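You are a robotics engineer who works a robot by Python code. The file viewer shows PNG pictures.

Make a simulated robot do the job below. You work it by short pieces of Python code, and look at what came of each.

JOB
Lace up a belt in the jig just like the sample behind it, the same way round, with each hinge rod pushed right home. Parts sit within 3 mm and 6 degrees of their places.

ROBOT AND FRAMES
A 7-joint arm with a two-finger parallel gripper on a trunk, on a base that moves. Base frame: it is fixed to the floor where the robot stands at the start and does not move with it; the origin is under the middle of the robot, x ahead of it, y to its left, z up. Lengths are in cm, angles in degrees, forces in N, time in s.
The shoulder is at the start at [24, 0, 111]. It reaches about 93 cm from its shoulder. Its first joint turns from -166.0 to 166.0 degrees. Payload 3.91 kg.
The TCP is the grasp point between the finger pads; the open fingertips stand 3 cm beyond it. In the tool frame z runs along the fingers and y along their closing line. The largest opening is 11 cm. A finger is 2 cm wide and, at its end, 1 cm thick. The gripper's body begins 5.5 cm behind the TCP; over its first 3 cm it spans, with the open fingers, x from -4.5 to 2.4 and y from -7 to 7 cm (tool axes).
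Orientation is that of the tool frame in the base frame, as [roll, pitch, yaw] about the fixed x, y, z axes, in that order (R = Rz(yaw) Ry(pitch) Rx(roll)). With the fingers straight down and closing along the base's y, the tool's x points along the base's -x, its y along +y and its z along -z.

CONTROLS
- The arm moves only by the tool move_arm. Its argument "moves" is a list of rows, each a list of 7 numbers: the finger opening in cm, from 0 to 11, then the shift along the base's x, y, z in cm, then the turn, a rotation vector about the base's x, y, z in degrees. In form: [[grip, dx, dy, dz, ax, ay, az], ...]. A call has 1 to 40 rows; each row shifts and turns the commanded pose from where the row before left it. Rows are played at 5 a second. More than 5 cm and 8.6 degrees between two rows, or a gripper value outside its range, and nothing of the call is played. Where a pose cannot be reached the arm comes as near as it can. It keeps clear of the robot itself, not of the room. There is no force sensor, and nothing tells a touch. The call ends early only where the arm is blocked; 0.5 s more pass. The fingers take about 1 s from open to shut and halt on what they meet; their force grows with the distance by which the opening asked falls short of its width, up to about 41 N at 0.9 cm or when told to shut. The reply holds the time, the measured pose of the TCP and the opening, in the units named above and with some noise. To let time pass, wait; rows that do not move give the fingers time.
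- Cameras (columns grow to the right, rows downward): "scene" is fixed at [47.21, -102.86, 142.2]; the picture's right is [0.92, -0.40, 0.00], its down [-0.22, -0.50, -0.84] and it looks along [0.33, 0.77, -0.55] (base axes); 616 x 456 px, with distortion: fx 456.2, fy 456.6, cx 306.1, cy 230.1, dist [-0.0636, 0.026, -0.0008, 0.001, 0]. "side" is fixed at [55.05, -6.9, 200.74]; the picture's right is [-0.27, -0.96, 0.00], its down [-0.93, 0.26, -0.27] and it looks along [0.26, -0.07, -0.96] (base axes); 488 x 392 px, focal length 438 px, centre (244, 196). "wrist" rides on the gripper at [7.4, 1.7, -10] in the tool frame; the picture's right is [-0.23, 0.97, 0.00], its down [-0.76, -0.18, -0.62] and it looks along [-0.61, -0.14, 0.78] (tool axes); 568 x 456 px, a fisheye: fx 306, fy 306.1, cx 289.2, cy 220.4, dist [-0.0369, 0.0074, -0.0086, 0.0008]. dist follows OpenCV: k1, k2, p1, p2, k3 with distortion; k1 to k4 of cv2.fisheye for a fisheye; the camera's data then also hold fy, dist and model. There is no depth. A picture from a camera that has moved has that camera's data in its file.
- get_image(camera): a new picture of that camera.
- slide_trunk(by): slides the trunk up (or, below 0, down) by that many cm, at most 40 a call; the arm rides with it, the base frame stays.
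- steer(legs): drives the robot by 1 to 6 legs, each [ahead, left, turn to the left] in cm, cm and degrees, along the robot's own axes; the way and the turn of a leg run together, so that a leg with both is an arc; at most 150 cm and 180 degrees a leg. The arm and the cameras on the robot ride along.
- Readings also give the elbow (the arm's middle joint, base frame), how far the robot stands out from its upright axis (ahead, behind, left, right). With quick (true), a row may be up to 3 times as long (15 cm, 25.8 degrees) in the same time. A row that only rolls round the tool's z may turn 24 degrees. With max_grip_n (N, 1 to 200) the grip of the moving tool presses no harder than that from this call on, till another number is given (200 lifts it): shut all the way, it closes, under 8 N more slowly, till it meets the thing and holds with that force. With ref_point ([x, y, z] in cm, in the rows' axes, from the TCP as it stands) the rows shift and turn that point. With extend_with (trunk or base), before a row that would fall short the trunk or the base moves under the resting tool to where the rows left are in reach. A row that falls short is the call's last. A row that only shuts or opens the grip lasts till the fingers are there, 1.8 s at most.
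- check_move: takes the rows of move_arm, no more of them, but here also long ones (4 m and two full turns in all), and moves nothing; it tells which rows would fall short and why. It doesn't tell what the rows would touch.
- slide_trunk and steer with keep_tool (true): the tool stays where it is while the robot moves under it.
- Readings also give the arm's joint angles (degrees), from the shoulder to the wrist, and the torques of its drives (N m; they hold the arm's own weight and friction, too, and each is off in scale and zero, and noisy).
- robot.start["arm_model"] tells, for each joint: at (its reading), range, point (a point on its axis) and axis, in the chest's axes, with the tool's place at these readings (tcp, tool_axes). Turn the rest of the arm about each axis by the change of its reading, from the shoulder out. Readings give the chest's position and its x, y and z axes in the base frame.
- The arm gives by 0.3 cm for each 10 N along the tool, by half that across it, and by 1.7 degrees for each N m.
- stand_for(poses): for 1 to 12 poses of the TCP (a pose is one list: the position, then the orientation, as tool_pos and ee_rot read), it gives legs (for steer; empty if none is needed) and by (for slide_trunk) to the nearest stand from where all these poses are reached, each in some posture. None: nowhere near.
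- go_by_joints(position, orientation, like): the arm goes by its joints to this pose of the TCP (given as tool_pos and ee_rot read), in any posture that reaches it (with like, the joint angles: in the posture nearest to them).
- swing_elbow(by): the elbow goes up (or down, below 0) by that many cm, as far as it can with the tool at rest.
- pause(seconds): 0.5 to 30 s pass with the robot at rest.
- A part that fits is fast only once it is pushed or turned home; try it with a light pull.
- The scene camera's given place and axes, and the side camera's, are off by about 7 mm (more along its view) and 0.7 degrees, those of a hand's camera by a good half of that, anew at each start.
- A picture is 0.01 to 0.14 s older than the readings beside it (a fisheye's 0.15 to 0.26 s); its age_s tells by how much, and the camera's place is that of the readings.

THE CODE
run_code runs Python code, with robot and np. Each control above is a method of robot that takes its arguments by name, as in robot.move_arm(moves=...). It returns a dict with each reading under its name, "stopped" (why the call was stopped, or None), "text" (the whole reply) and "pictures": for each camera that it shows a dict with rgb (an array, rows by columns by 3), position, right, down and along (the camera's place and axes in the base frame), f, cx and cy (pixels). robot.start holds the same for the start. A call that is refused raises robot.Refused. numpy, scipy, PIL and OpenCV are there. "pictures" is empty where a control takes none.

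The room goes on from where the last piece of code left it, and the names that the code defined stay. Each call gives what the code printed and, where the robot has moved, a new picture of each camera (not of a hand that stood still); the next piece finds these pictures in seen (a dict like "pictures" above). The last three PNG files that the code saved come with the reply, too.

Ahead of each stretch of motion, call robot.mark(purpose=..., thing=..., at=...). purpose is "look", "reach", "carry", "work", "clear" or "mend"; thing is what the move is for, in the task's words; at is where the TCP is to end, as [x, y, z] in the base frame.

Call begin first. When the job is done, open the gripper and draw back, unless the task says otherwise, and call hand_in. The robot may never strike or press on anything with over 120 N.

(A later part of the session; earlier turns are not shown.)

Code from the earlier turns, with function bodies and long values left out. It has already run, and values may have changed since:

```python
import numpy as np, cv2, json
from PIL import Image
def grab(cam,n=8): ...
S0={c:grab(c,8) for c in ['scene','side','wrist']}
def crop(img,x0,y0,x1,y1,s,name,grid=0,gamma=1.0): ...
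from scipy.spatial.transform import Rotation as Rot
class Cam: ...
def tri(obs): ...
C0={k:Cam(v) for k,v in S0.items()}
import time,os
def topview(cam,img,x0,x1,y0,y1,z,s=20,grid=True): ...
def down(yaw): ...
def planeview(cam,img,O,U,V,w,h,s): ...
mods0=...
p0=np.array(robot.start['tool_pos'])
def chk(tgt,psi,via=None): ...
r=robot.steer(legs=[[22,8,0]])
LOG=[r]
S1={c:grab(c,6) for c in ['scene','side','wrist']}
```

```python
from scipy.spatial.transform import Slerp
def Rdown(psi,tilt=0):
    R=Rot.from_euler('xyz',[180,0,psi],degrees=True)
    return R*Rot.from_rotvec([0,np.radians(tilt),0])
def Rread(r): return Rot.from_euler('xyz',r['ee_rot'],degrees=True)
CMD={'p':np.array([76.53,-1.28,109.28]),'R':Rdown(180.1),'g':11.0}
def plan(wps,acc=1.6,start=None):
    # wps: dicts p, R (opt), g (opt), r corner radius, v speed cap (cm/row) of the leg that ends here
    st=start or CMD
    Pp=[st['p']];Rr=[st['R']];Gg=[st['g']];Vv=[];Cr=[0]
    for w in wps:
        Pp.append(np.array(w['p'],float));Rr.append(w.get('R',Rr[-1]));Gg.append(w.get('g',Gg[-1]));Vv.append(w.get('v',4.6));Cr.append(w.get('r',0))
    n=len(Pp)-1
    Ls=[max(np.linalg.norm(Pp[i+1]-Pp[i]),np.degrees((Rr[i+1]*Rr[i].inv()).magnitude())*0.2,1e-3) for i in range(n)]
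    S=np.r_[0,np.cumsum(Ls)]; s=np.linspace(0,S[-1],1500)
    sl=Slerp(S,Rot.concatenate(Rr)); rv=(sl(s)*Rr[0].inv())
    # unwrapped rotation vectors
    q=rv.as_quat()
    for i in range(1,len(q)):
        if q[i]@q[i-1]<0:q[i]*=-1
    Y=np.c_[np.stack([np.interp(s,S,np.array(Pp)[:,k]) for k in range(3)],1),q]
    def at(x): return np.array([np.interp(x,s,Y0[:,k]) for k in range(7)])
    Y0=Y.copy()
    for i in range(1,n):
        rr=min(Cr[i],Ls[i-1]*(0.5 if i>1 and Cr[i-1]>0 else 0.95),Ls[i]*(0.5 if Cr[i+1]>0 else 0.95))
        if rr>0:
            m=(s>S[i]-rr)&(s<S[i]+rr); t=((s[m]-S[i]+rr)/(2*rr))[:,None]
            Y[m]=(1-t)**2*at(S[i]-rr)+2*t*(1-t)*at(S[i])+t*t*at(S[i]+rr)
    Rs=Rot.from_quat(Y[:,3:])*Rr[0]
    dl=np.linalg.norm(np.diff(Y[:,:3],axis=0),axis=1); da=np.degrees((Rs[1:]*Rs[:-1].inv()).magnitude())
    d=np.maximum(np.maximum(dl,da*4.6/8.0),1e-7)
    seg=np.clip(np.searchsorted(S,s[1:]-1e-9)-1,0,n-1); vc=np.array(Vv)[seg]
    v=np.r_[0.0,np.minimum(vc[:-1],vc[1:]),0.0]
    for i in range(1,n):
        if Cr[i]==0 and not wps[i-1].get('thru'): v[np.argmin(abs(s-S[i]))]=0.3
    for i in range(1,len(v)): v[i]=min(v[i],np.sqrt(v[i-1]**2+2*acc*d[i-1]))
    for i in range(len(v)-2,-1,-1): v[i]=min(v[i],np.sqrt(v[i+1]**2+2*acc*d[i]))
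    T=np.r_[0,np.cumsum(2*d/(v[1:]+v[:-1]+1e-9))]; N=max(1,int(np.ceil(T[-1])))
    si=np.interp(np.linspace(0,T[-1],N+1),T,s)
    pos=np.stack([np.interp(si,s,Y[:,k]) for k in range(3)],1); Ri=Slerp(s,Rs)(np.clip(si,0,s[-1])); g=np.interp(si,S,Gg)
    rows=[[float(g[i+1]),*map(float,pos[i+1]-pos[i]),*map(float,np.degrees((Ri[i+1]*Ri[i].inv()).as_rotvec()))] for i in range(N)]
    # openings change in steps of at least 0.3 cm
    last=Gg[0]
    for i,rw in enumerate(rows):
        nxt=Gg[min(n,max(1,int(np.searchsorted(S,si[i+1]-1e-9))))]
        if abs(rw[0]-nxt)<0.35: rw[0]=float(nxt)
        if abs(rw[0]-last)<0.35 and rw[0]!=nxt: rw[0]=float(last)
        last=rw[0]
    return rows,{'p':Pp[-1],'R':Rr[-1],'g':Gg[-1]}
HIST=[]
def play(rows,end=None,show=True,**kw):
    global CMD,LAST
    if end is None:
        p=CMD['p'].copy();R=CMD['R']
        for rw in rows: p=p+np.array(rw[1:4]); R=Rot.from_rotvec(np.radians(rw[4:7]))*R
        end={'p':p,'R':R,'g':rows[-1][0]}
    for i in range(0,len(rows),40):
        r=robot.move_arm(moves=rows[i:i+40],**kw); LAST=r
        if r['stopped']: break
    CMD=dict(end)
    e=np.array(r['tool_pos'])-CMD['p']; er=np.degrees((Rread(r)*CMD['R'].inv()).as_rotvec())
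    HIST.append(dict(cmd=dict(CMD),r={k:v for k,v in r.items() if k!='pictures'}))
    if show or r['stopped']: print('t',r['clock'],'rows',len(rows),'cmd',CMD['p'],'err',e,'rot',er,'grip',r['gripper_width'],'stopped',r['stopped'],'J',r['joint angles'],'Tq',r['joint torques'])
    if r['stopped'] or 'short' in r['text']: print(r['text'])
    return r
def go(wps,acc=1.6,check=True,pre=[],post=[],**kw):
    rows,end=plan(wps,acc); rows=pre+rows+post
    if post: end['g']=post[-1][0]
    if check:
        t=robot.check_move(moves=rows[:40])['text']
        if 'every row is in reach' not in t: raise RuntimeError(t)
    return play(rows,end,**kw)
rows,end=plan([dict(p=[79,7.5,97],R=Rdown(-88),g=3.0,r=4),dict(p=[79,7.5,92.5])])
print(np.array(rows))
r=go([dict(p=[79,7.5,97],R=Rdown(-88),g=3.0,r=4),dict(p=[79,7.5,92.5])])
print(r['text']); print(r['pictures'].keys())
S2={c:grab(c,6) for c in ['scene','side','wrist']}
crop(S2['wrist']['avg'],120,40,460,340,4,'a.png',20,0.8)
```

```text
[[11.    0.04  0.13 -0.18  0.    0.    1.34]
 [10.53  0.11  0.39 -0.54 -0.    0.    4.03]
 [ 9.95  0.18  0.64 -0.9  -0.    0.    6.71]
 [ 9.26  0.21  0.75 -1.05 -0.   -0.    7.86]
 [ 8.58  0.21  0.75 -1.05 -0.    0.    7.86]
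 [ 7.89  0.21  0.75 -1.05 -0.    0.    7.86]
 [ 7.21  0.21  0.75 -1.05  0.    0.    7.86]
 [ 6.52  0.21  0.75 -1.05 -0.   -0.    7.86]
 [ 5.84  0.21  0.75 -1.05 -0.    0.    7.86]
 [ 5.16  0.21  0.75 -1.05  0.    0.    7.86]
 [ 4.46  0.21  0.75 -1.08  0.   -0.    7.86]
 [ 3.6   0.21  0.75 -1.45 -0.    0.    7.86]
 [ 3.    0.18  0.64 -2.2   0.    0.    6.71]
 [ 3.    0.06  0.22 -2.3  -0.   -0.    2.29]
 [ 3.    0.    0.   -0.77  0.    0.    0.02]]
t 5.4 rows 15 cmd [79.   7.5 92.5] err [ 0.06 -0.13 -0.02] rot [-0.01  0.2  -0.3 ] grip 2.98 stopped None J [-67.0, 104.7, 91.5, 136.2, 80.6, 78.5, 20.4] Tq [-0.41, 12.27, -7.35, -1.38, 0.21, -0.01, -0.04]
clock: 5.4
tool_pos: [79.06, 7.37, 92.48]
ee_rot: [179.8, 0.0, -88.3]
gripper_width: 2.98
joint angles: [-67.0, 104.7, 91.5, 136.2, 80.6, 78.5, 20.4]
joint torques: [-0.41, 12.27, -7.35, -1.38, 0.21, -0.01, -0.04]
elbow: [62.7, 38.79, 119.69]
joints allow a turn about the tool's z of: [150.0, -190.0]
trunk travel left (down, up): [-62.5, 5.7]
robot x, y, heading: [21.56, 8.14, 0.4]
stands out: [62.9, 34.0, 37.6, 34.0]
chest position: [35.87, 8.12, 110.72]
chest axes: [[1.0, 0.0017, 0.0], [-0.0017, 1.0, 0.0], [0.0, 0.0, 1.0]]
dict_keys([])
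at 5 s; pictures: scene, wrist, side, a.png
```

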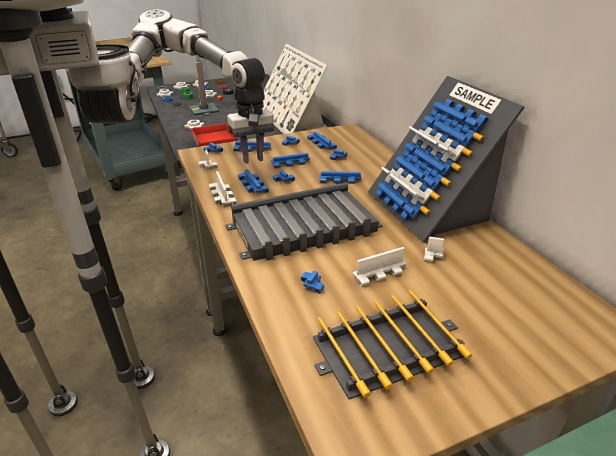

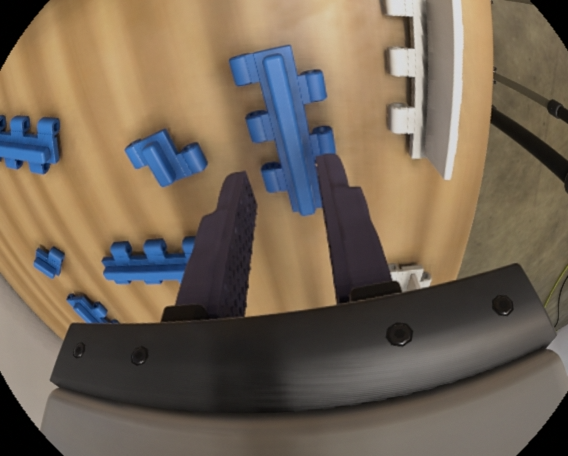

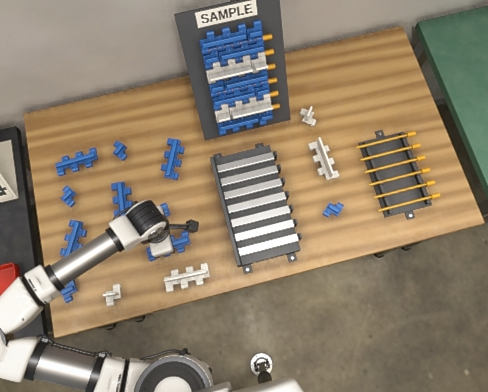

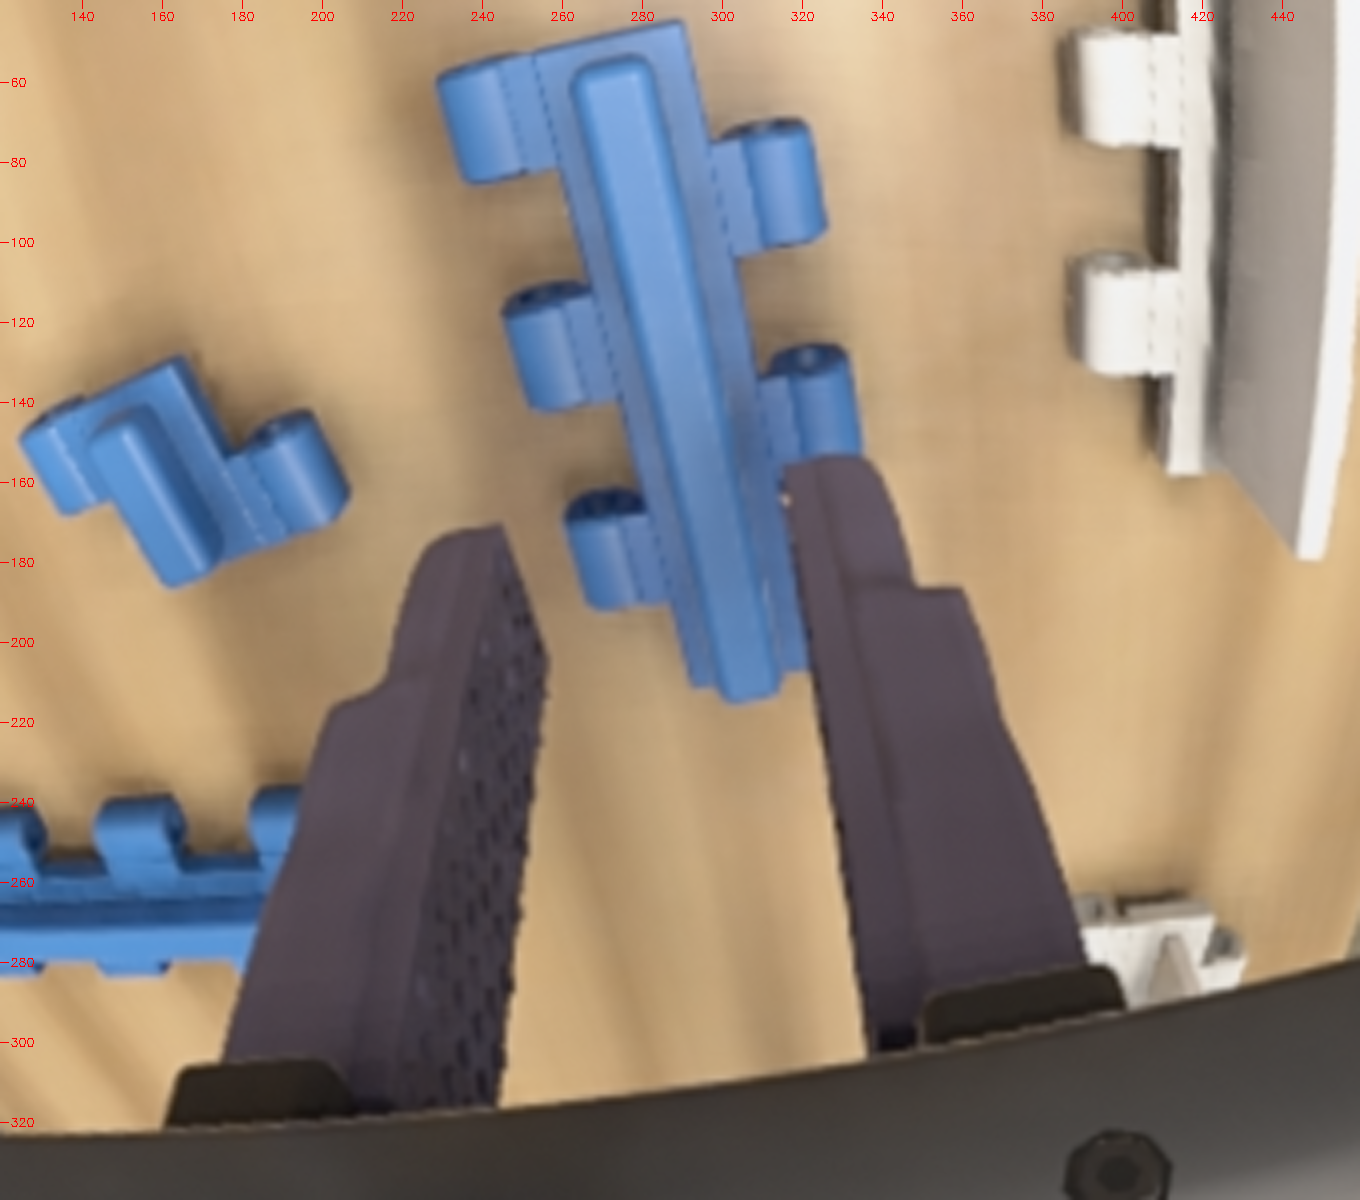

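```python
src=r'''
import numpy as np, cv2
from scipy.spatial.transform import Rotation as Rot
from scipy.optimize import least_squares
COL={'blue':(70,125,200),'white':(225,222,215),'wood':(205,165,110),'dark':(95,95,95),'rib':(185,183,180),'yel':(240,190,70),'fing':(70,58,72)}
def prism(poly,y0,y1,mat,smooth=False,poly1=None,use=True):
    a=np.asarray(poly,float); b=a if poly1 is None else np.asarray(poly1,float); n=len(a)
    V=np.empty((2*n,3)); V[:n,0]=a[:,0];V[:n,2]=a[:,1];V[:n,1]=y0;V[n:,0]=b[:,0];V[n:,2]=b[:,1];V[n:,1]=y1
    return [V,n,smooth,mat,use]
def box(x0,x1,y0,y1,z0,z1,mat,use=True): return prism([(x0,z0),(x1,z0),(x1,z1),(x0,z1)],y0,y1,mat,use=use)
_a=np.arange(24)*2*np.pi/24; CIRC=np.c_[np.cos(_a),np.sin(_a)]
def cyl(x,z,r,y0,y1,mat,r1=None,use=True): return prism(CIRC*r+(x,z),y0,y1,mat,True,None if r1 is None else CIRC*r1+(x,z),use)
def swapxy(p): p[0]=p[0][:,[1,0,2]]; return p
def planes(V,n):
    c=V.mean(0); i=np.arange(n); j=(i+1)%n
    Ns=np.cross(V[j]-V[i],V[n+i]-V[i]); P=V[i]
    N0=np.cross(V[n//3]-V[0],V[2*n//3]-V[0]); N1=np.cross(V[n+n//3]-V[n],V[n+2*n//3]-V[n])
    N=np.vstack([Ns,N0,N1]); P=np.vstack([P,V[0],V[n]]); N/=np.linalg.norm(N,axis=1,keepdims=True)+1e-12
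    N*=np.sign(((P-c)*N).sum(1))[:,None]
    return N,(N*P).sum(1)
def cast(o,D,parts):
    T=np.full(len(D),np.inf); I=np.full(len(D),-1); NN=np.zeros((len(D),3))
    for k,(V,N,d) in enumerate(parts):
        c=V.mean(0); r=np.linalg.norm(V-c,axis=1).max(); oc=c-o; tt=D@oc
        m=np.nonzero((oc@oc-tt*tt<r*r)&(tt>-r))[0]
        if not len(m): continue
        den=D[m]@N.T; num=d-N@o
        with np.errstate(divide='ignore',invalid='ignore'): t=num/den
        te=np.where(den<0,t,-np.inf); f=te.argmax(1); te=te.max(1); tx=np.where(den>0,t,np.inf).min(1)
        h=(te<tx)&(te>0)&(te<T[m]); mm=m[h]; T[mm]=te[h]; I[mm]=k; NN[mm]=N[f[h]]
    return T,I,NN
def world(obj,P):
    parts=obj['shape'](P); R,t=obj['pose'](P)
    return [[p[0]@R.T+t]+p[1:] for p in parts]
def wverts(obj,P):
    R,t=obj['pose'](P); return np.vstack([p[0] for p in obj['shape'](P)])@R.T+t
def samples(view,P,step=3.0):
    cam=view['cam'](P); H,W=view['img'].shape[:2]; allp=[];mats=[];S=[]
    for oi,obj in enumerate(view['objs']):
        off=0
        for V,n,sm,mat,use in world(obj,P):
            N,d=planes(V,n); allp.append((V,N,d)); mats.append(mat)
            if use and obj.get('use',True) and obj['name'] not in view.get('skip',()):
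                fr=N@cam.pos>d; uv=cam.proj(V)
                if (((V-cam.pos)@cam.R[:,2])>0.5).all() and uv[:,0].max()>0 and uv[:,0].min()<W and uv[:,1].max()>0 and uv[:,1].min()<H:
                    for i in range(n):
                        j=(i+1)%n; E=[]
                        if fr[i]!=fr[i-1 if i else n-1] or (fr[i] and not sm): E.append((i,n+i,False))
                        if fr[i] or fr[n]: E.append((i,j,sm))
                        if fr[i] or fr[n+1]: E.append((n+i,n+j,sm))
                        for a,b,ring in E:
                            L=np.linalg.norm(uv[a]-uv[b])
                            if ring:
                                if i%max(1,int(step/max(L,1e-3)))==0 and L>0.25: S.append((oi,off+a,off+b,0.5,*V[a],*V[b]))
                            elif L>2.5:
                                k=max(1,int((L-2)/step)); m=1.0/L
                                for t in m+(1-2*m)*(np.arange(k)+.5)/k: S.append((oi,off+a,off+b,t,*V[a],*V[b]))
            off+=len(V)
    if not S: return None
    S=np.array(S); t=S[:,3:4]; X=S[:,4:7]*(1-t)+S[:,7:10]*t; e=S[:,7:10]-S[:,4:7]; e/=np.linalg.norm(e,axis=1,keepdims=True)
    uv=cam.proj(X); tg=cam.proj(X+0.01*e)-uv; tg/=np.linalg.norm(tg,axis=1,keepdims=True)+1e-12; nr=np.c_[-tg[:,1],tg[:,0]]
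    ok=(uv[:,0]>5)&(uv[:,0]<W-6)&(uv[:,1]>5)&(uv[:,1]<H-6)
    if view.get('mask') is not None: ok&=view['mask'][np.clip(uv[:,1].round().astype(int),0,H-1),np.clip(uv[:,0].round().astype(int),0,W-1)]
    S,X,uv,nr=S[ok],X[ok],uv[ok],nr[ok]
    if not len(S): return None
    dist=np.linalg.norm(X-cam.pos,axis=1); M=len(S)
    offs=[0,0.4,-0.4,1.6,-1.6]
    T,I,NN=cast(cam.pos,cam.ray(np.vstack([uv+o*nr for o in offs])),allp); T=T.reshape(5,M);I=I.reshape(5,M);NN=NN.reshape(5,M,3)
    mats=np.array(mats+[view.get('bg','wood')]); ma=mats[I]
    with np.errstate(invalid='ignore'):
        ok=(T[0]>dist-0.03)&((ma[1]!=ma[2])|((NN[1]*NN[2]).sum(1)<0.85)|(abs(T[1]-T[2])>0.4+dist*0.01))
    ok&=~(ma=='fing').any(0)
    clean=(ma[1]==ma[3])&(ma[2]==ma[4])
    same=ma[1]==ma[2]
    flat=((NN[1]*NN[3]).sum(1)>0.85)&((NN[2]*NN[4]).sum(1)>0.85)
    ok&=clean
    if not view.get('inner',True): ok&=~same
    ok&=~(same&(~flat|np.isin(ma[1],view.get('noinner',['white','yel']))))
    dirc=np.array([np.array(COL[a],float)-COL[b] for a,b in zip(ma[1],ma[2])]); dirc/=np.linalg.norm(dirc,axis=1,keepdims=True)+1e-9
    return dict(oi=S[ok,0].astype(int),a=S[ok,1].astype(int),b=S[ok,2].astype(int),t=S[ok,3:4],uv=uv[ok],n=nr[ok],dir=dirc[ok],same=same[ok],X=X[ok],ma=ma[1][ok],mb=ma[2][ok])
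def search(view,s,R):
    o=np.arange(-R-.75,R+.751,0.25); tg=np.c_[s['n'][:,1],-s['n'][:,0]]; pr=0
    for k in (-1,0,1):
        g=(s['uv'][:,None]+o[None,:,None]*s['n'][:,None]+k*0.8*tg[:,None]).astype(np.float32)
        pr=pr+cv2.remap(view['img'],g[...,0],g[...,1],cv2.INTER_CUBIC,borderMode=cv2.BORDER_REPLICATE)/3
    d=(pr[:,4:]-pr[:,:-4]); oo=o[2:-2]
    sc=np.where(s['same'][:,None],np.linalg.norm(d,axis=2),(d*s['dir'][:,None]).sum(2))
    pk=(sc[:,1:-1]>=sc[:,:-2])&(sc[:,1:-1]>sc[:,2:])
    w=np.where(pk,sc[:,1:-1]*np.exp(-0.5*(oo[1:-1]/R)**2),-1); k=w.argmax(1)+1; i=np.arange(len(k))
    a,b,c=sc[i,k-1],sc[i,k],sc[i,k+1]; off=oo[k]+0.25*0.5*(a-c)/np.minimum(a-2*b+c,-1e-6)
    s['off']=off; s['m']=s['uv']+off[:,None]*s['n']; s['w']=np.where((w.max(1)>0)&(b>8),np.clip(b/35,0,1),0)*np.where(s['same'],0.6,1)
    return s
def resid(view,s,P,cache=None,key=None):
    X=np.empty((len(s['t']),3)); Vs={}
    for oi in s['uo']:
        obj=view['objs'][oi]
        V=cache[oi] if (cache is not None and key not in obj['dep']) else wverts(obj,P)
        Vs[oi]=V; m=s['idx'][oi]; X[m]=V[s['a'][m]]*(1-s['t'][m])+V[s['b'][m]]*s['t'][m]
    return ((view['cam'](P).proj(X)-s['m'])*s['n']).sum(1),Vs
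def fit(views,P,free,Rs=(4,3,2,1.5),extra=None,verbose=True,step=3.0,cs=0.5):
    # free: key -> (prior mean or None, sigma array); sigma 0 = fixed
    keys=[];mu=[];sg=[]
    for k,(m,s) in free.items():
        v=np.atleast_1d(P[k]); m=v.copy() if m is None else np.broadcast_to(np.array(m,float),v.shape); s=np.broadcast_to(np.array(s,float),v.shape)
        for i in range(len(v)):
            if s[i]>0: keys.append((k,i)); mu.append(m[i]); sg.append(s[i])
    mu=np.array(mu);sg=np.array(sg)
    def get(): return np.array([np.atleast_1d(P[k])[i] for k,i in keys])
    def bump(k,i,d):
        if np.ndim(P[k])==0: P[k]=P[k]+d
        else: P[k]=np.array(P[k],float); P[k][i]+=d
    for R in Rs:
        Js=[];rs=[];ws=[];sv=[]
        for v in views:
            s=samples(v,P,step); v['s']=s
            if s is None or not len(s['t']): v['s']=None; continue
            search(v,s,R*v.get('Rk',1)); s['uo']=np.unique(s['oi']); s['idx']={oi:np.nonzero(s['oi']==oi)[0] for oi in s['uo']}
            r,Vs=resid(v,s,P); J=np.zeros((len(r),len(keys))); dep=set(v['dep']).union(*[v['objs'][oi]['dep'] for oi in s['uo']])
            for c,(k,i) in enumerate(keys):
                if k in dep:
                    bump(k,i,1e-3); J[:,c]=(resid(v,s,P,Vs,k)[0]-r)/1e-3; bump(k,i,-1e-3)
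            Js.append(J);rs.append(r);ws.append(s['w']/v.get('sig',1.0));sv.append(v)
        J=np.vstack(Js);r=np.concatenate(rs);w=np.concatenate(ws); x=get()
        A0=np.diag(1/sg**2); b0=(mu-x)/sg**2
        if extra:
            e=extra(P); Je=np.zeros((len(e),len(keys)))
            for c,(k,i) in enumerate(keys): bump(k,i,1e-3); Je[:,c]=(extra(P)-e)/1e-3; bump(k,i,-1e-3)
            A0=A0+Je.T@Je; b0=b0-Je.T@e
        dx=np.zeros(len(keys)); c=max(cs,R/3)
        for it in range(12):
            rr=r+J@dx; ww=w*w/(1+(rr/(c if it>1 else 3*c))**2); A=A0+J.T@(J*ww[:,None]); dx=np.linalg.solve(A,b0-J.T@(ww*r))
        for (k,i),d in zip(keys,dx): bump(k,i,d)
        o=0;msg=[]
        for v,r_ in zip(sv,rs):
            q=(r+J@dx)[o:o+len(r_)]; v['s']['res']=q; g=v['s']['w']>0.2; o+=len(r_); v['med']=float(np.median(abs(q[g]))) if g.any() else 9; msg.append('%s:%d/%.2f'%(v['name'],g.sum(),v['med']))
        if verbose and (verbose>1 or R==Rs[-1]): print('R',R,' '.join(msg))
    sd=np.sqrt(np.diag(np.linalg.inv(A))); out={}
    for (k,i),d in zip(keys,sd): out.setdefault(k,[]).append(d)
    return {k:np.array(v) for k,v in out.items()}
def overlay(view,P,roi=None,s=4,gamma=0.8,objs=None,step=1.5):
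    v=dict(view); v['noinner']=[]; v['inner']=True; sm=samples(v,P,step); H,W=view['img'].shape[:2]
    if roi is None:
        m=np.ones(len(sm['uv']),bool) if objs is None else np.isin(sm['oi'],[i for i,o in enumerate(view['objs']) if o['name'] in objs])
        a=sm['uv'][m].min(0)-10;b=sm['uv'][m].max(0)+10; roi=(max(0,int(a[0])),max(0,int(a[1])),min(W,int(b[0])),min(H,int(b[1])))
    x0,y0,x1,y1=roi
    im=np.clip(cv2.resize(255*(np.clip(view['img'][y0:y1,x0:x1],0,255)/255)**gamma,None,fx=s,fy=s,interpolation=cv2.INTER_CUBIC),0,255).astype(np.uint8).copy()
    for u in sm['uv']: cv2.circle(im,(int(((u[0]-x0+.5)*s-.5)*16),int(((u[1]-y0+.5)*s-.5)*16)),14,(255,0,0),-1,cv2.LINE_AA,4)
    return im
'''
open('eng.py','w').write(src); exec(src)
# nominal mount from the three wrist pictures
for S_,p,R in [(S0,np.array([54.73,-9.48,109.3]),Rdown(180)),(S1,np.array([76.53,-1.28,109.28]),Rdown(180.1)),(S2,CMD['p'],CMD['R'])]:
    c=Cam(S_['wrist']); print(R.inv().apply(c.pos-p)); print(np.round(R.inv().as_matrix()@c.R*100,2).T.ravel())
a=crop(S0['wrist']['avg'],135,175,205,245,9,None,10,0.6); b=crop(S1['wrist']['avg'],390,125,460,195,9,None,10,0.6)
c=crop(S2['wrist']['avg'],205,155,275,225,9,None,10,0.6); d=crop(S2['wrist']['avg'],300,140,370,210,9,None,10,0.6)
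Image.fromarray(np.vstack([np.hstack([a,b]),np.hstack([c,d])])).save('a.png')
```

```text
[  7.32   1.76 -10.07]
[-22.77  97.37   0.01 -76.15 -17.8  -62.32 -60.68 -14.2   78.21]
[ 7.42  1.8  -9.86]
[-22.85  97.36   0.11 -76.13 -17.8  -62.35 -60.69 -14.33  78.18]
[  7.52   1.75 -10.1 ]
[-23.45  97.21  -0.44 -76.06 -18.63 -62.19 -60.54 -14.25  78.3 ]
at 5 s; pictures: a.png
```

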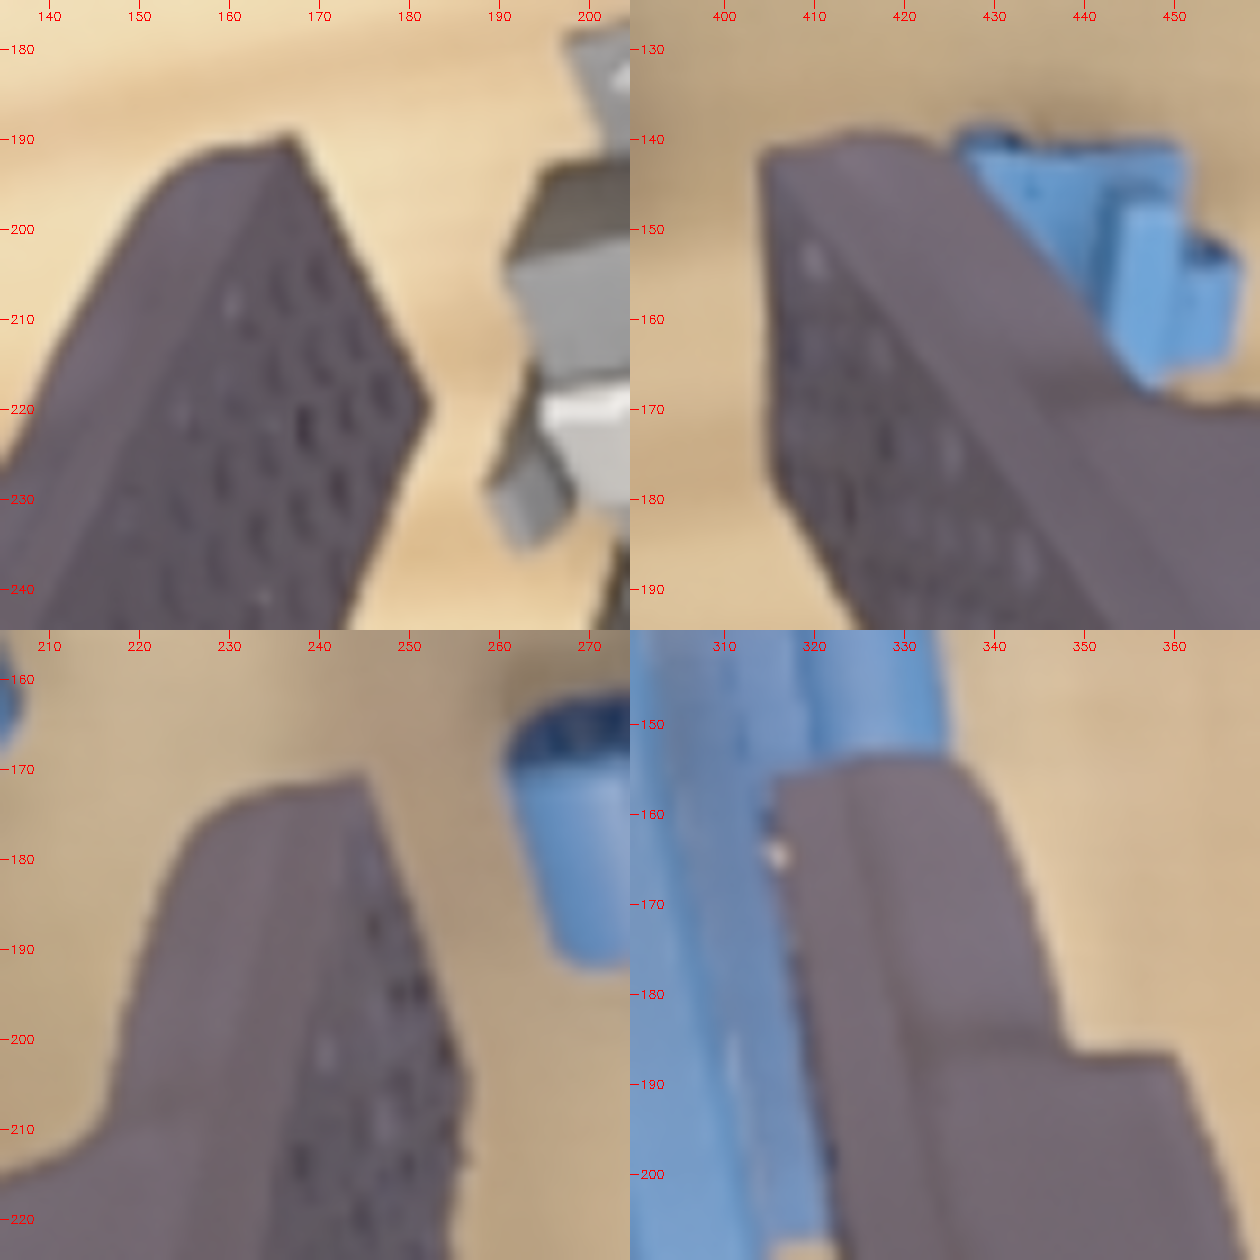

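```python
az=np.arctan2(.2277,.9737); tl=np.arccos(.7821)
M_p=np.array([7.40,1.73,-10.0]); _al=np.array([-np.sin(tl)*np.cos(az),-np.sin(tl)*np.sin(az),np.cos(tl)]); _ri=np.array([-np.sin(az),np.cos(az),0]); M_R=np.array([_ri,np.cross(_al,_ri),_al]).T
def rv(d): return Rot.from_rotvec(np.radians(d)).as_matrix()
def mount(P): return M_p+P['mount'][:3], rv(P['mount'][3:])@M_R
P={'mount':np.zeros(6),'c_scene':np.zeros(6),'c_side':np.zeros(6),'fing':np.array([1.0,3.0,0.0]),
   'tab':np.array([82.7,0,0]),
   # rk, kw(half), dw, zt, zb, end gap, neck bottom, pitchX(half), pitchY
   'ms':np.array([0.72,0.88,1.12,0.65,0.0,0.08,0.0,2.0,2.0]),
   'mb':np.array([0.55,1.75,0.35]), 'mw':np.array([0.25,3.9,0.35]),
   'jig':np.array([83.4,-18.3,85.45,-0.7]),
   # rib half top, half bottom, height, half length, pitch, base half x, base right y, fence inner y, fence outer y, fence top, stop inner y, stop outer y, stop half x, stop top
   'js':np.array([0.95,1.15,0.55,8.05,4.0,15.5,-8.1,8.15,9.3,1.85,-8.15,-9.0,0.7,1.7]),
   'tray':np.array([81.85,-65.1,85.2,-1.0,3.78,0.0,0.0]), 'rs':np.array([0.3,0.6,15.5,2.4,0.8,0.15])}
def tabz(P,x,y): return P['tab'][0]+P['tab'][1]*(x-85)/100+P['tab'][2]*(y+15)/100
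def modshape(kind):
    nk=6 if kind[1]=='L' else 2; mat='blue' if kind[0]=='B' else 'white'; key='mb' if kind[0]=='B' else 'mw'
    def f(P):
        rk,kw,dw,zt,zb,eg,zn,px,py=P['ms']; rw,rt,ri=P[key]; h=nk*py/2
        parts=[box(-dw,dw,-h+eg,h-eg,zb,zt,mat)]
        if kind[0]=='B':
            b=0.12; parts.append(prism([(-rw,zt),(rw,zt),(rw,rt-b),(rw-b,rt),(-rw+b,rt),(-rw,rt-b)],-h+ri,h-ri,mat))
        else: parts.append(box(-rw,rw,-h+ri,h-ri,zt,rt,mat))
        for i in range(nk):
            y=h-(i+.5)*py; sx=-1 if i%2==0 else 1
            parts.append(cyl(sx*px,0,rk,y-kw,y+kw,mat)); parts.append(box(sx*dw,sx*(px-0.3),y-kw,y+kw,zn,zt,mat))
        return parts
    return f,{'ms',key}
def tabmod(name):
    f,dep=modshape(name[:2]); k='t_'+name
    def pose(P):
        x,y,a=P[k]; return rv([0,0,a]),np.array([x,y,tabz(P,x,y)+P['ms'][0]])
    return dict(name=name,shape=f,pose=pose,dep=dep|{k,'tab'})
for k,(x,y,psi) in mods0.items(): P['t_'+k]=np.array([x,y,psi+90.0])
TM={k:tabmod(k) for k in mods0}
def jigshape(P):
    a,b,h,hl,pt,bx,yr,fi,fo,ft,si,so,sx,st=P['js']; z0=P['tab'][0]-P['jig'][2]
    parts=[box(-bx,bx,yr,fi,z0,0,'dark'),swapxy(prism([(fi,z0),(fo,z0),(fo,ft),(fi+.3,ft),(fi,ft-.4)],-bx,bx,'dark'))]
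    for i in range(7):
        x=(i-3)*pt; parts.append(prism([(x-b,0),(x+b,0),(x+a,h),(x-a,h)],-hl,hl,'rib'))
        parts.append(swapxy(prism([(so,z0),(si,z0),(si,st-.4),(si-.3,st),(so,st)],x-sx,x+sx,'dark')))
    return parts
def jigpose(P): return rv([-P['tab'][2]*-0.573,-P['tab'][1]*0.573,0])@rv([0,0,P['jig'][3]]),P['jig'][:3]
JIG=dict(name='jig',shape=jigshape,pose=jigpose,dep={'jig','js','tab'})
def rodshape(P):
    r,rh,L,Lh,Lt,rt=P['rs']
    return [cyl(0,0,rh,-Lh,0,'yel'),cyl(0,0,r,0,L-Lt,'yel'),cyl(0,0,r,L-Lt,L,'yel',r1=rt)]
def trayrod(i):
    k='tr%d'%i; P[k]=np.zeros(5)
    def pose(P):
        x,y,z,a,pt,pitch,roll=P['tray']; R=rv([0,0,a])@rv([pitch,roll,0]); d=P[k]
        return R@rv([d[3],0,d[4]]),np.array([x,y,z])+R@(np.array([(i-2.5)*pt,0,0])+d[:3])
    return dict(name='rod%d'%i,shape=rodshape,pose=pose,dep={'rs','tray',k})
TR=[trayrod(i) for i in range(6)]
def toolpose(v):
    k='v_'+v['name']
    return lambda P:(rv(P[k][3:])@v['R0'],v['p0']+P[k][:3])
def fingobj(tp,g,dep):
    def f(P):
        parts=[]
        for s in (-1,1):
            parts.append(box(-1.08,1.12,s*(g/2-.05),s*(g/2+1.1),0.5,3.06,'fing'))
            parts.append(swapxy(prism([(s*(g/2-.05),0.9),(s*(g/2+1.55),0.9),(s*(g/2+1.9),-5.5),(s*(g/2-.05),-5.5)],-1.1,1.15,'fing')))
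        return parts
    return dict(name='fingers',shape=f,pose=tp,dep=dep,use=False)
WM=np.zeros((456,568),np.uint8); cv2.fillPoly(WM,[np.array([(0,0),(568,0),(568,245),(520,245),(400,275),(300,298),(200,300),(65,305),(0,305)])],1)
yy,xx=np.mgrid[:456,:568]; WM=(WM>0)&(np.hypot(xx-289,yy-220)<315)
def wview(name,q,reading,objs,cmd=None,**kw):
    c=Cam(q); Rt=c.R@M_R.T; pt=c.pos-Rt@M_p; ps=[pt]; Rs=[Rot.from_matrix(Rt)]
    if reading is not None: ps.append(np.array(reading['tool_pos'])); Rs.append(Rread(reading))
    v=dict(name=name,img=q['avg'].astype(np.float32),p0=np.mean(ps,0),R0=Rot.concatenate(Rs).mean().as_matrix(),mask=WM,g=reading['gripper_width'],cmd=cmd,reads=(ps,Rs))
    k='v_'+name; P[k]=np.zeros(6); tp=toolpose(v); v['tp']=tp; qq={a:b for a,b in q.items() if a not in('avg','rgb','all')}
    def cam(P):
        R,t=tp(P); mp,mR=mount(P); return Cam(qq,t+R@mp,R@mR)
    v['cam']=cam; v['dep']={k,'mount'}; v['objs']=list(objs)+[fingobj(tp,v['g'],{k})]; v.update(kw); return v
def fview(name,c,q,objs,**kw):
    v=dict(name=name,img=q['avg'].astype(np.float32),cam=lambda P:C0[c].adj(P['c_'+c]),dep={'c_'+c},objs=list(objs),inner=False); v.update(kw); return v
FC=[(11,1,-1,(167.3,188.8)),(11,-1,-1,(182.8,220)),(11,1,1,(403.7,141)),(11,-1,1,(405,178.5)),(3,1,-1,(245,170)),(3,-1,-1,(257.3,204.5)),(3,1,1,(314.7,155.6))]
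WQ={a:b for a,b in S0['wrist'].items() if a not in('avg','rgb','all')}
def toolcam(P): mp,mR=mount(P); return Cam(WQ,mp,mR)
def fingres(P):
    fw,fz,fg=P['fing']; X=np.array([(sx*fw,sy*(g/2+fg),fz) for g,sx,sy,uv in FC])
    return (toolcam(P).proj(X)-np.array([f[3] for f in FC])).ravel()/0.4
print(fingres(P)*0.4)
ALL=list(TM.values())+[JIG]+TR
V={'w0':wview('w0',S0['wrist'],robot.start,ALL),'w1':wview('w1',S1['wrist'],LOG[0],ALL),'w2':wview('w2',S2['wrist'],LAST,ALL,cmd=dict(CMD)),
   'sc0':fview('sc0','scene',S0['scene'],ALL),'si0':fview('si0','side',S0['side'],ALL)}
def sv(im,n): Image.fromarray(im).save(n)
sv(overlay(V['w1'],P,(0,0,568,300),3),'a.png'); sv(overlay(V['w2'],P,(0,0,568,330),3),'b.png'); sv(overlay(V['si0'],P,(40,90,450,320),4),'c.png')
```

```text
[14.46 -5.74 13.43 -7.15 -6.92 -2.41 -6.37 -4.67  9.2  -4.6   8.01 -5.98  0.74 -3.  ]
at 5 s; pictures: a.png, b.png, c.png
```

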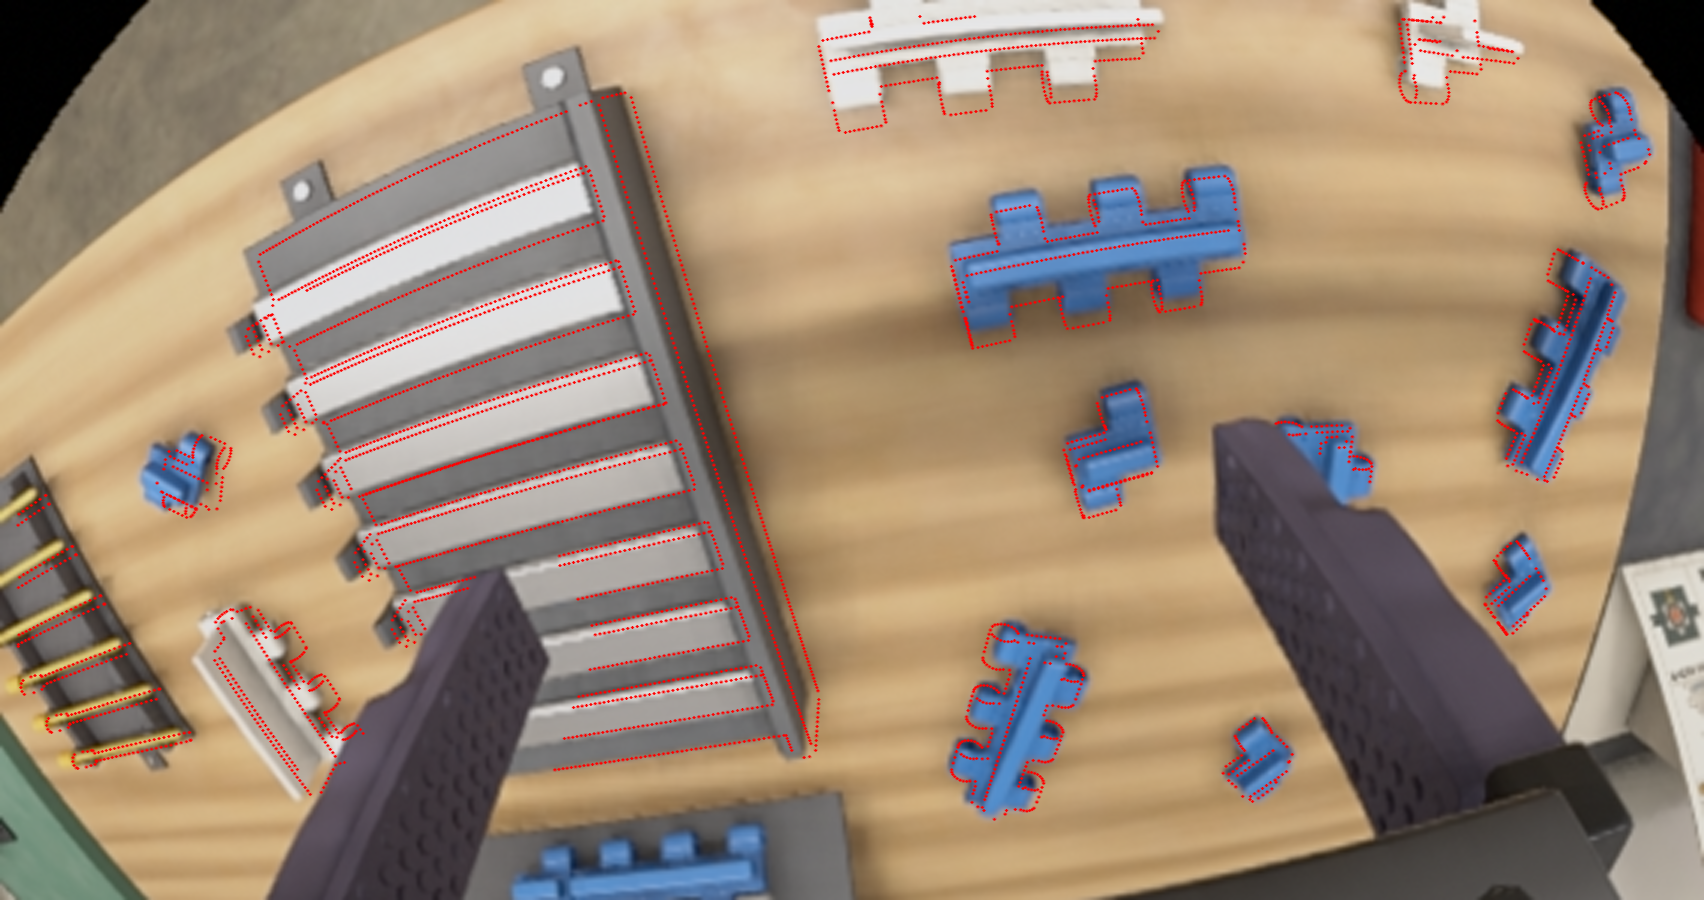

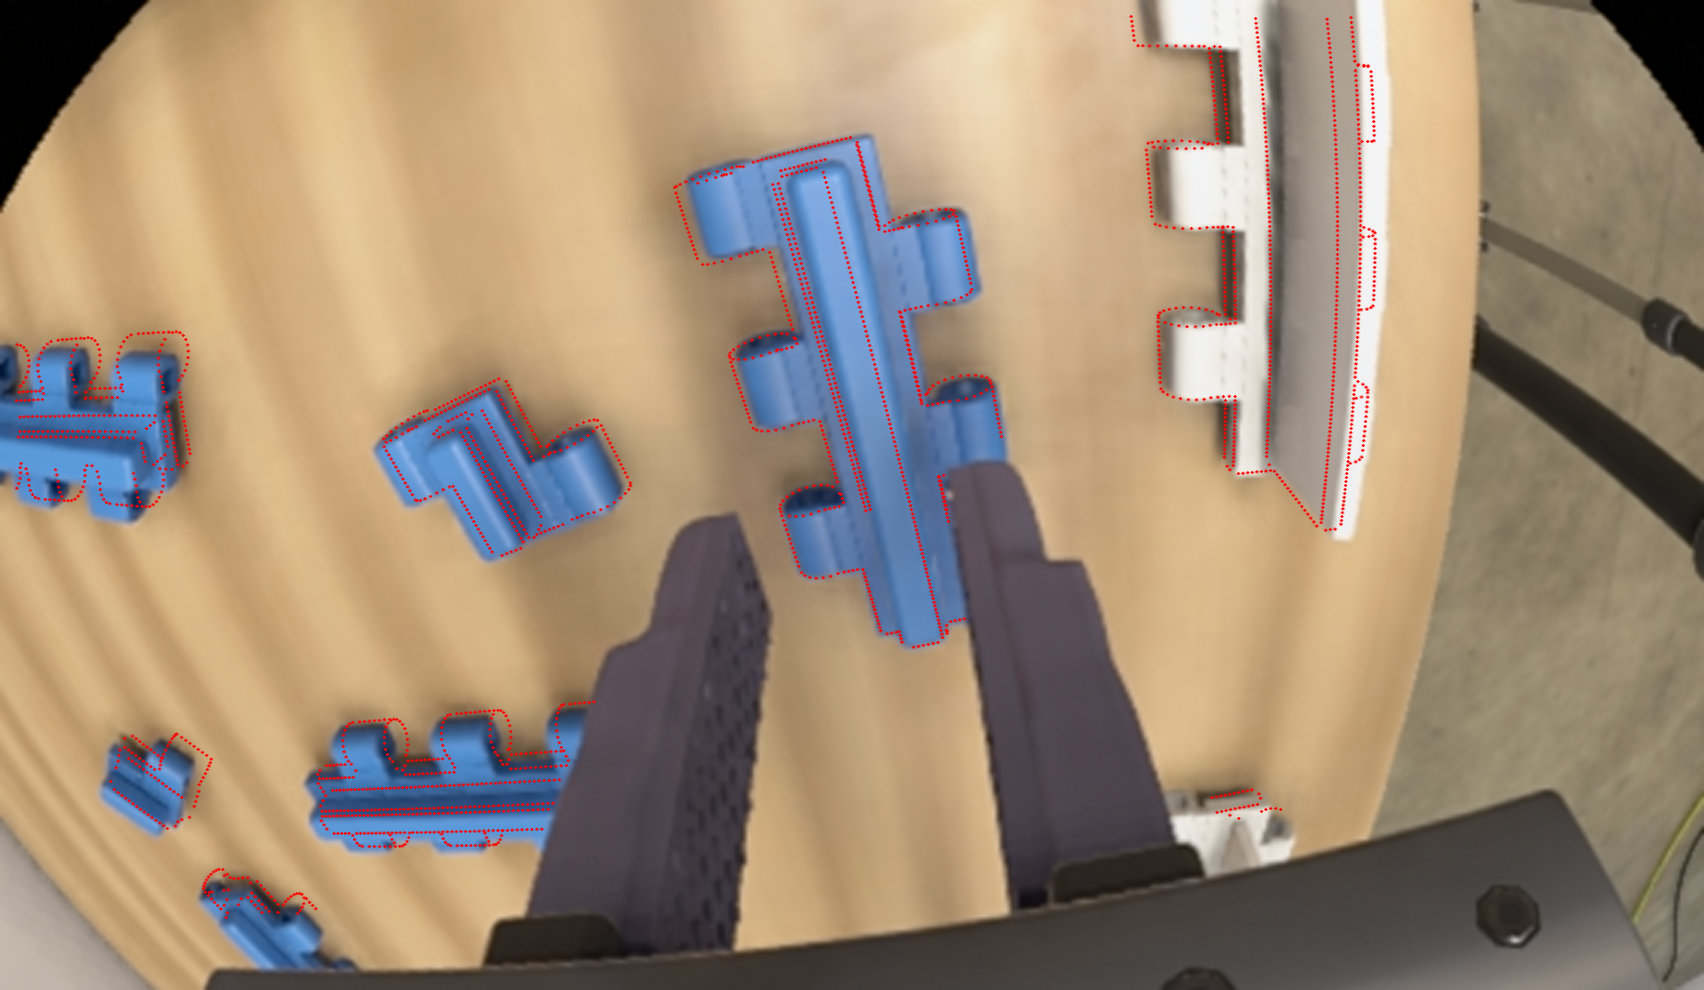

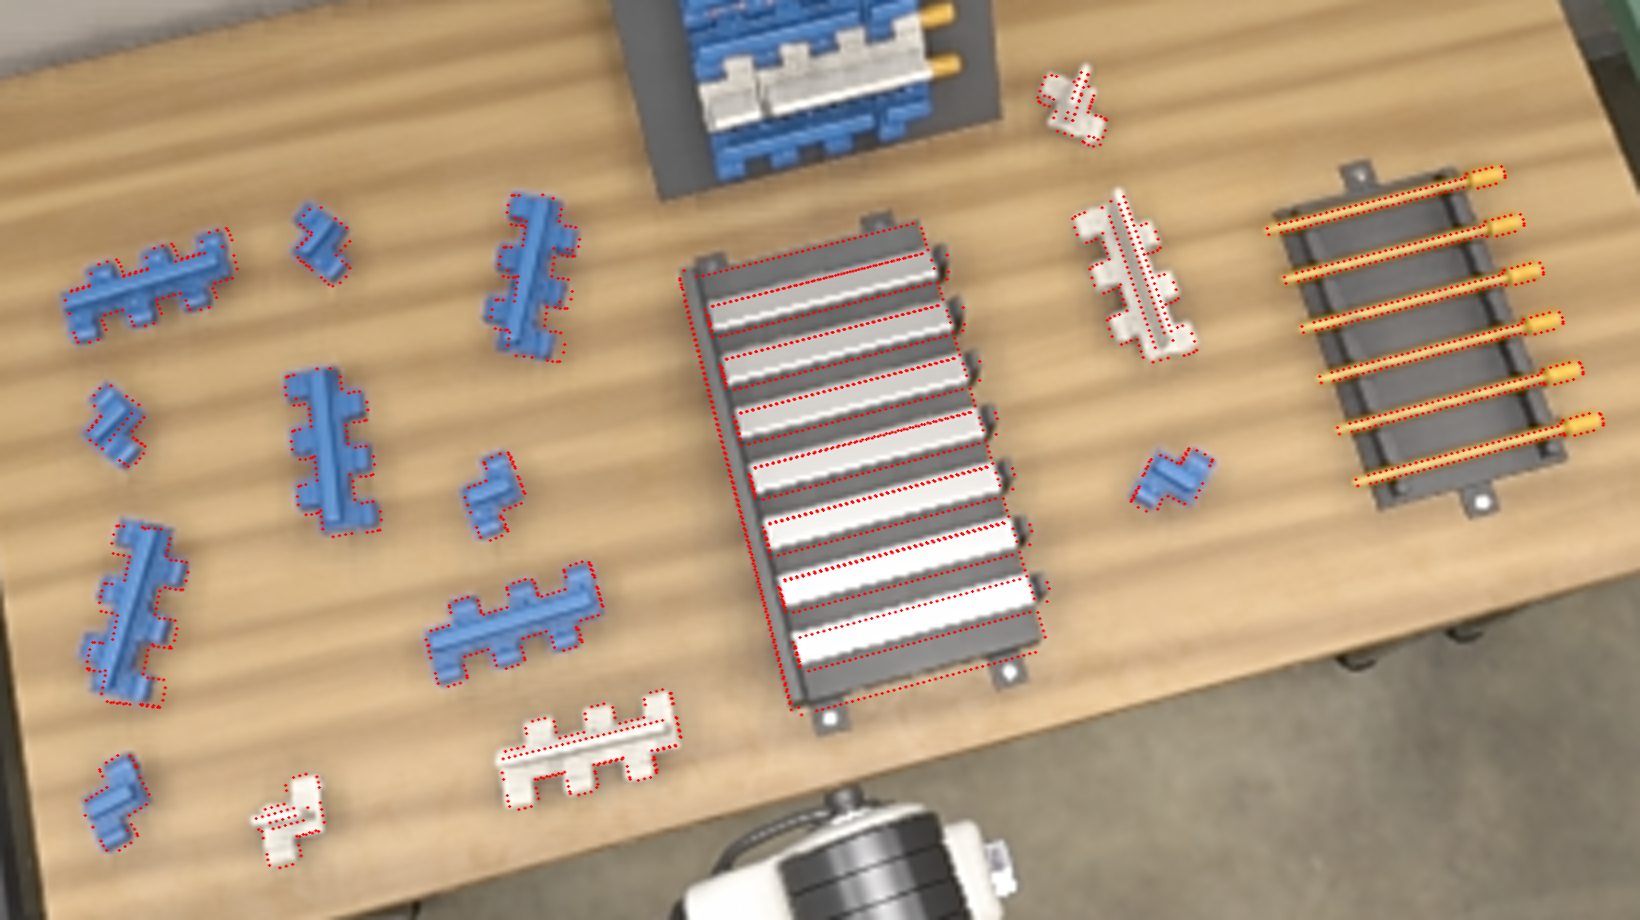

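```python
PT={'scrL':dict(sc0=(229.5,225.8),si0=(247,269),w0=(293.7,165.5),w1=(183.8,25.5)),
'scrR':dict(sc0=(244,253.8),si0=(291.9,257.4),w0=(205.8,183.5),w1=(100,63.3)),
'trayScrN':dict(sc0=(322,366.5),si0=(410,215)),'trayScrF':dict(sc0=(449,324),si0=(379.7,133.3))}
for k,v in PT.items(): P['p_'+k]=tri([(V[c]['cam'](P),np.array(uv)) for c,uv in v.items()])[0]
def ptres(P):
    cams={}
    out=[]
    for k,v in PT.items():
        for c,uv in v.items():
            if c not in cams: cams[c]=V[c]['cam'](P)
            out.append((cams[c].proj(P['p_'+k])-uv)/0.4)
    return np.concatenate(out)
Z6=np.zeros(6)
def basefree(views):
    fr={'mount':(Z6,[.3,.3,.3,.4,.4,.4]),'c_scene':(Z6,[.5,.5,.9,.6,.6,.6]),'c_side':(Z6,[.5,.5,.9,.6,.6,.6]),'tab':([82.7,0,0],[1,.1,.1]),'jig':(None,[1,1,1,2]),'tray':(None,[1,1,1,2,.1,1,.3])}
    for k in mods0: fr['t_'+k]=(None,[1,1,6])
    for k in PT: fr['p_'+k]=(None,2)
    for v in views:
        if v['name'][0]=='w': fr['v_'+v['name']]=(Z6,[.07,.07,.07,.08,.08,.08])
    return fr
t=time.time()
vs=list(V.values())
for v in vs:
    if v['name'][0]=='s': v['Rk']=0.6
fr=basefree(vs)
sd=fit(vs,P,fr,Rs=(8,7,6,5,4),extra=ptres,verbose=2,step=4)
print(time.time()-t)
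fr.update({'ms':(None,[.1,.1,.1,.1,.2,.1,.2,.05,.05]),'mb':(None,.2),'mw':(None,.2),'js':(None,.2),'rs':(None,.2)})
sd=fit(vs,P,fr,Rs=(4,3,3,2,2),extra=ptres,verbose=2,step=4)
np.set_printoptions(precision=3)
for k in ['mount','c_scene','c_side','tab','jig','tray','ms','mb','mw','js','rs','v_w0','v_w1','v_w2']: print(k,P[k],'+-',sd[k])
print(fingres(P)*0.4)
sv(overlay(V['w1'],P,(0,0,568,300),3),'a.png'); sv(overlay(V['w2'],P,(0,0,568,330),3),'b.png'); sv(overlay(V['sc0'],P,(190,120,480,400),5),'c.png')
```

```text
R 8 w0:885/0.89 w1:1469/0.70 w2:874/0.79 sc0:797/0.27 si0:957/0.26
R 7 w0:892/0.65 w1:1542/0.60 w2:936/0.62 sc0:774/0.27 si0:960/0.24
R 6 w0:890/0.59 w1:1537/0.57 w2:937/0.60 sc0:773/0.27 si0:954/0.23
R 5 w0:890/0.58 w1:1526/0.54 w2:936/0.58 sc0:771/0.26 si0:952/0.22
R 4 w0:886/0.54 w1:1530/0.50 w2:934/0.56 sc0:766/0.26 si0:952/0.20
5.080982208251953
R 4 w0:886/0.37 w1:1539/0.33 w2:933/0.45 sc0:767/0.22 si0:955/0.21
R 3 w0:743/0.24 w1:1356/0.24 w2:876/0.40 sc0:778/0.18 si0:972/0.18
R 3 w0:862/0.34 w1:1352/0.26 w2:874/0.41 sc0:759/0.18 si0:961/0.18
R 2 w0:832/0.27 w1:1316/0.22 w2:855/0.38 sc0:747/0.17 si0:941/0.18
R 2 w0:853/0.27 w1:1344/0.22 w2:849/0.36 sc0:736/0.17 si0:976/0.18
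mount [-0.4   -0.009  0.229 -0.445  0.047 -0.355] +- [0.075 0.073 0.23  0.074 0.085 0.148]
c_scene [-0.23   0.112 -0.918  0.171  0.124  0.046] +- [0.293 0.253 0.341 0.086 0.132 0.131]
c_side [-0.01  -0.614 -1.183 -0.418  0.032 -0.035] +- [0.325 0.365 0.324 0.174 0.155 0.142]
tab [82.845  0.01  -0.062] +- [0.241 0.091 0.088]
jig [ 83.307 -18.354  85.749  -0.904] +- [0.094 0.098 0.24  0.152]
tray [ 81.574 -65.573  85.352  -0.848   3.802   0.104   0.225] +- [0.191 0.208 0.249 0.234 0.015 0.359 0.226]
ms [ 0.67   0.892  1.149  0.64   0.266  0.073 -0.074  2.017  1.993] +- [0.015 0.008 0.011 0.025 0.04  0.016 0.139 0.018 0.007]
mb [0.501 1.854 0.459] +- [0.012 0.026 0.027]
mw [0.205 4.113 0.397] +- [0.035 0.058 0.054]
js [ 1.015  0.872  0.623  8.045  3.996 15.475 -8.019  8.157  9.417  1.755 -8.18  -8.985  0.682  1.753] +- [0.009 0.022 0.035 0.034 0.011 0.044 0.053 0.04  0.039 0.061 0.073 0.05  0.027 0.062]
rs [ 0.292  0.603 15.318  2.114  1.056  0.281] +- [0.01  0.028 0.151 0.104 0.163 0.052]
v_w0 [ 0.038  0.021 -0.032  0.027  0.036  0.026] +- [0.059 0.059 0.054 0.06  0.068 0.058]
v_w1 [-0.03  -0.027  0.029  0.005 -0.007 -0.045] +- [0.057 0.057 0.047 0.06  0.068 0.054]
v_w2 [-0.006  0.014 -0.009  0.025 -0.014  0.033] +- [0.068 0.068 0.053 0.075 0.069 0.059]
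[ 7.451 -9.155  6.814 -9.638 -8.635 -7.266 -8.019 -8.361  3.629 -8.806  2.813 -9.04  -3.204 -7.661]
at 5 s; pictures: a.png, b.png, c.png
```

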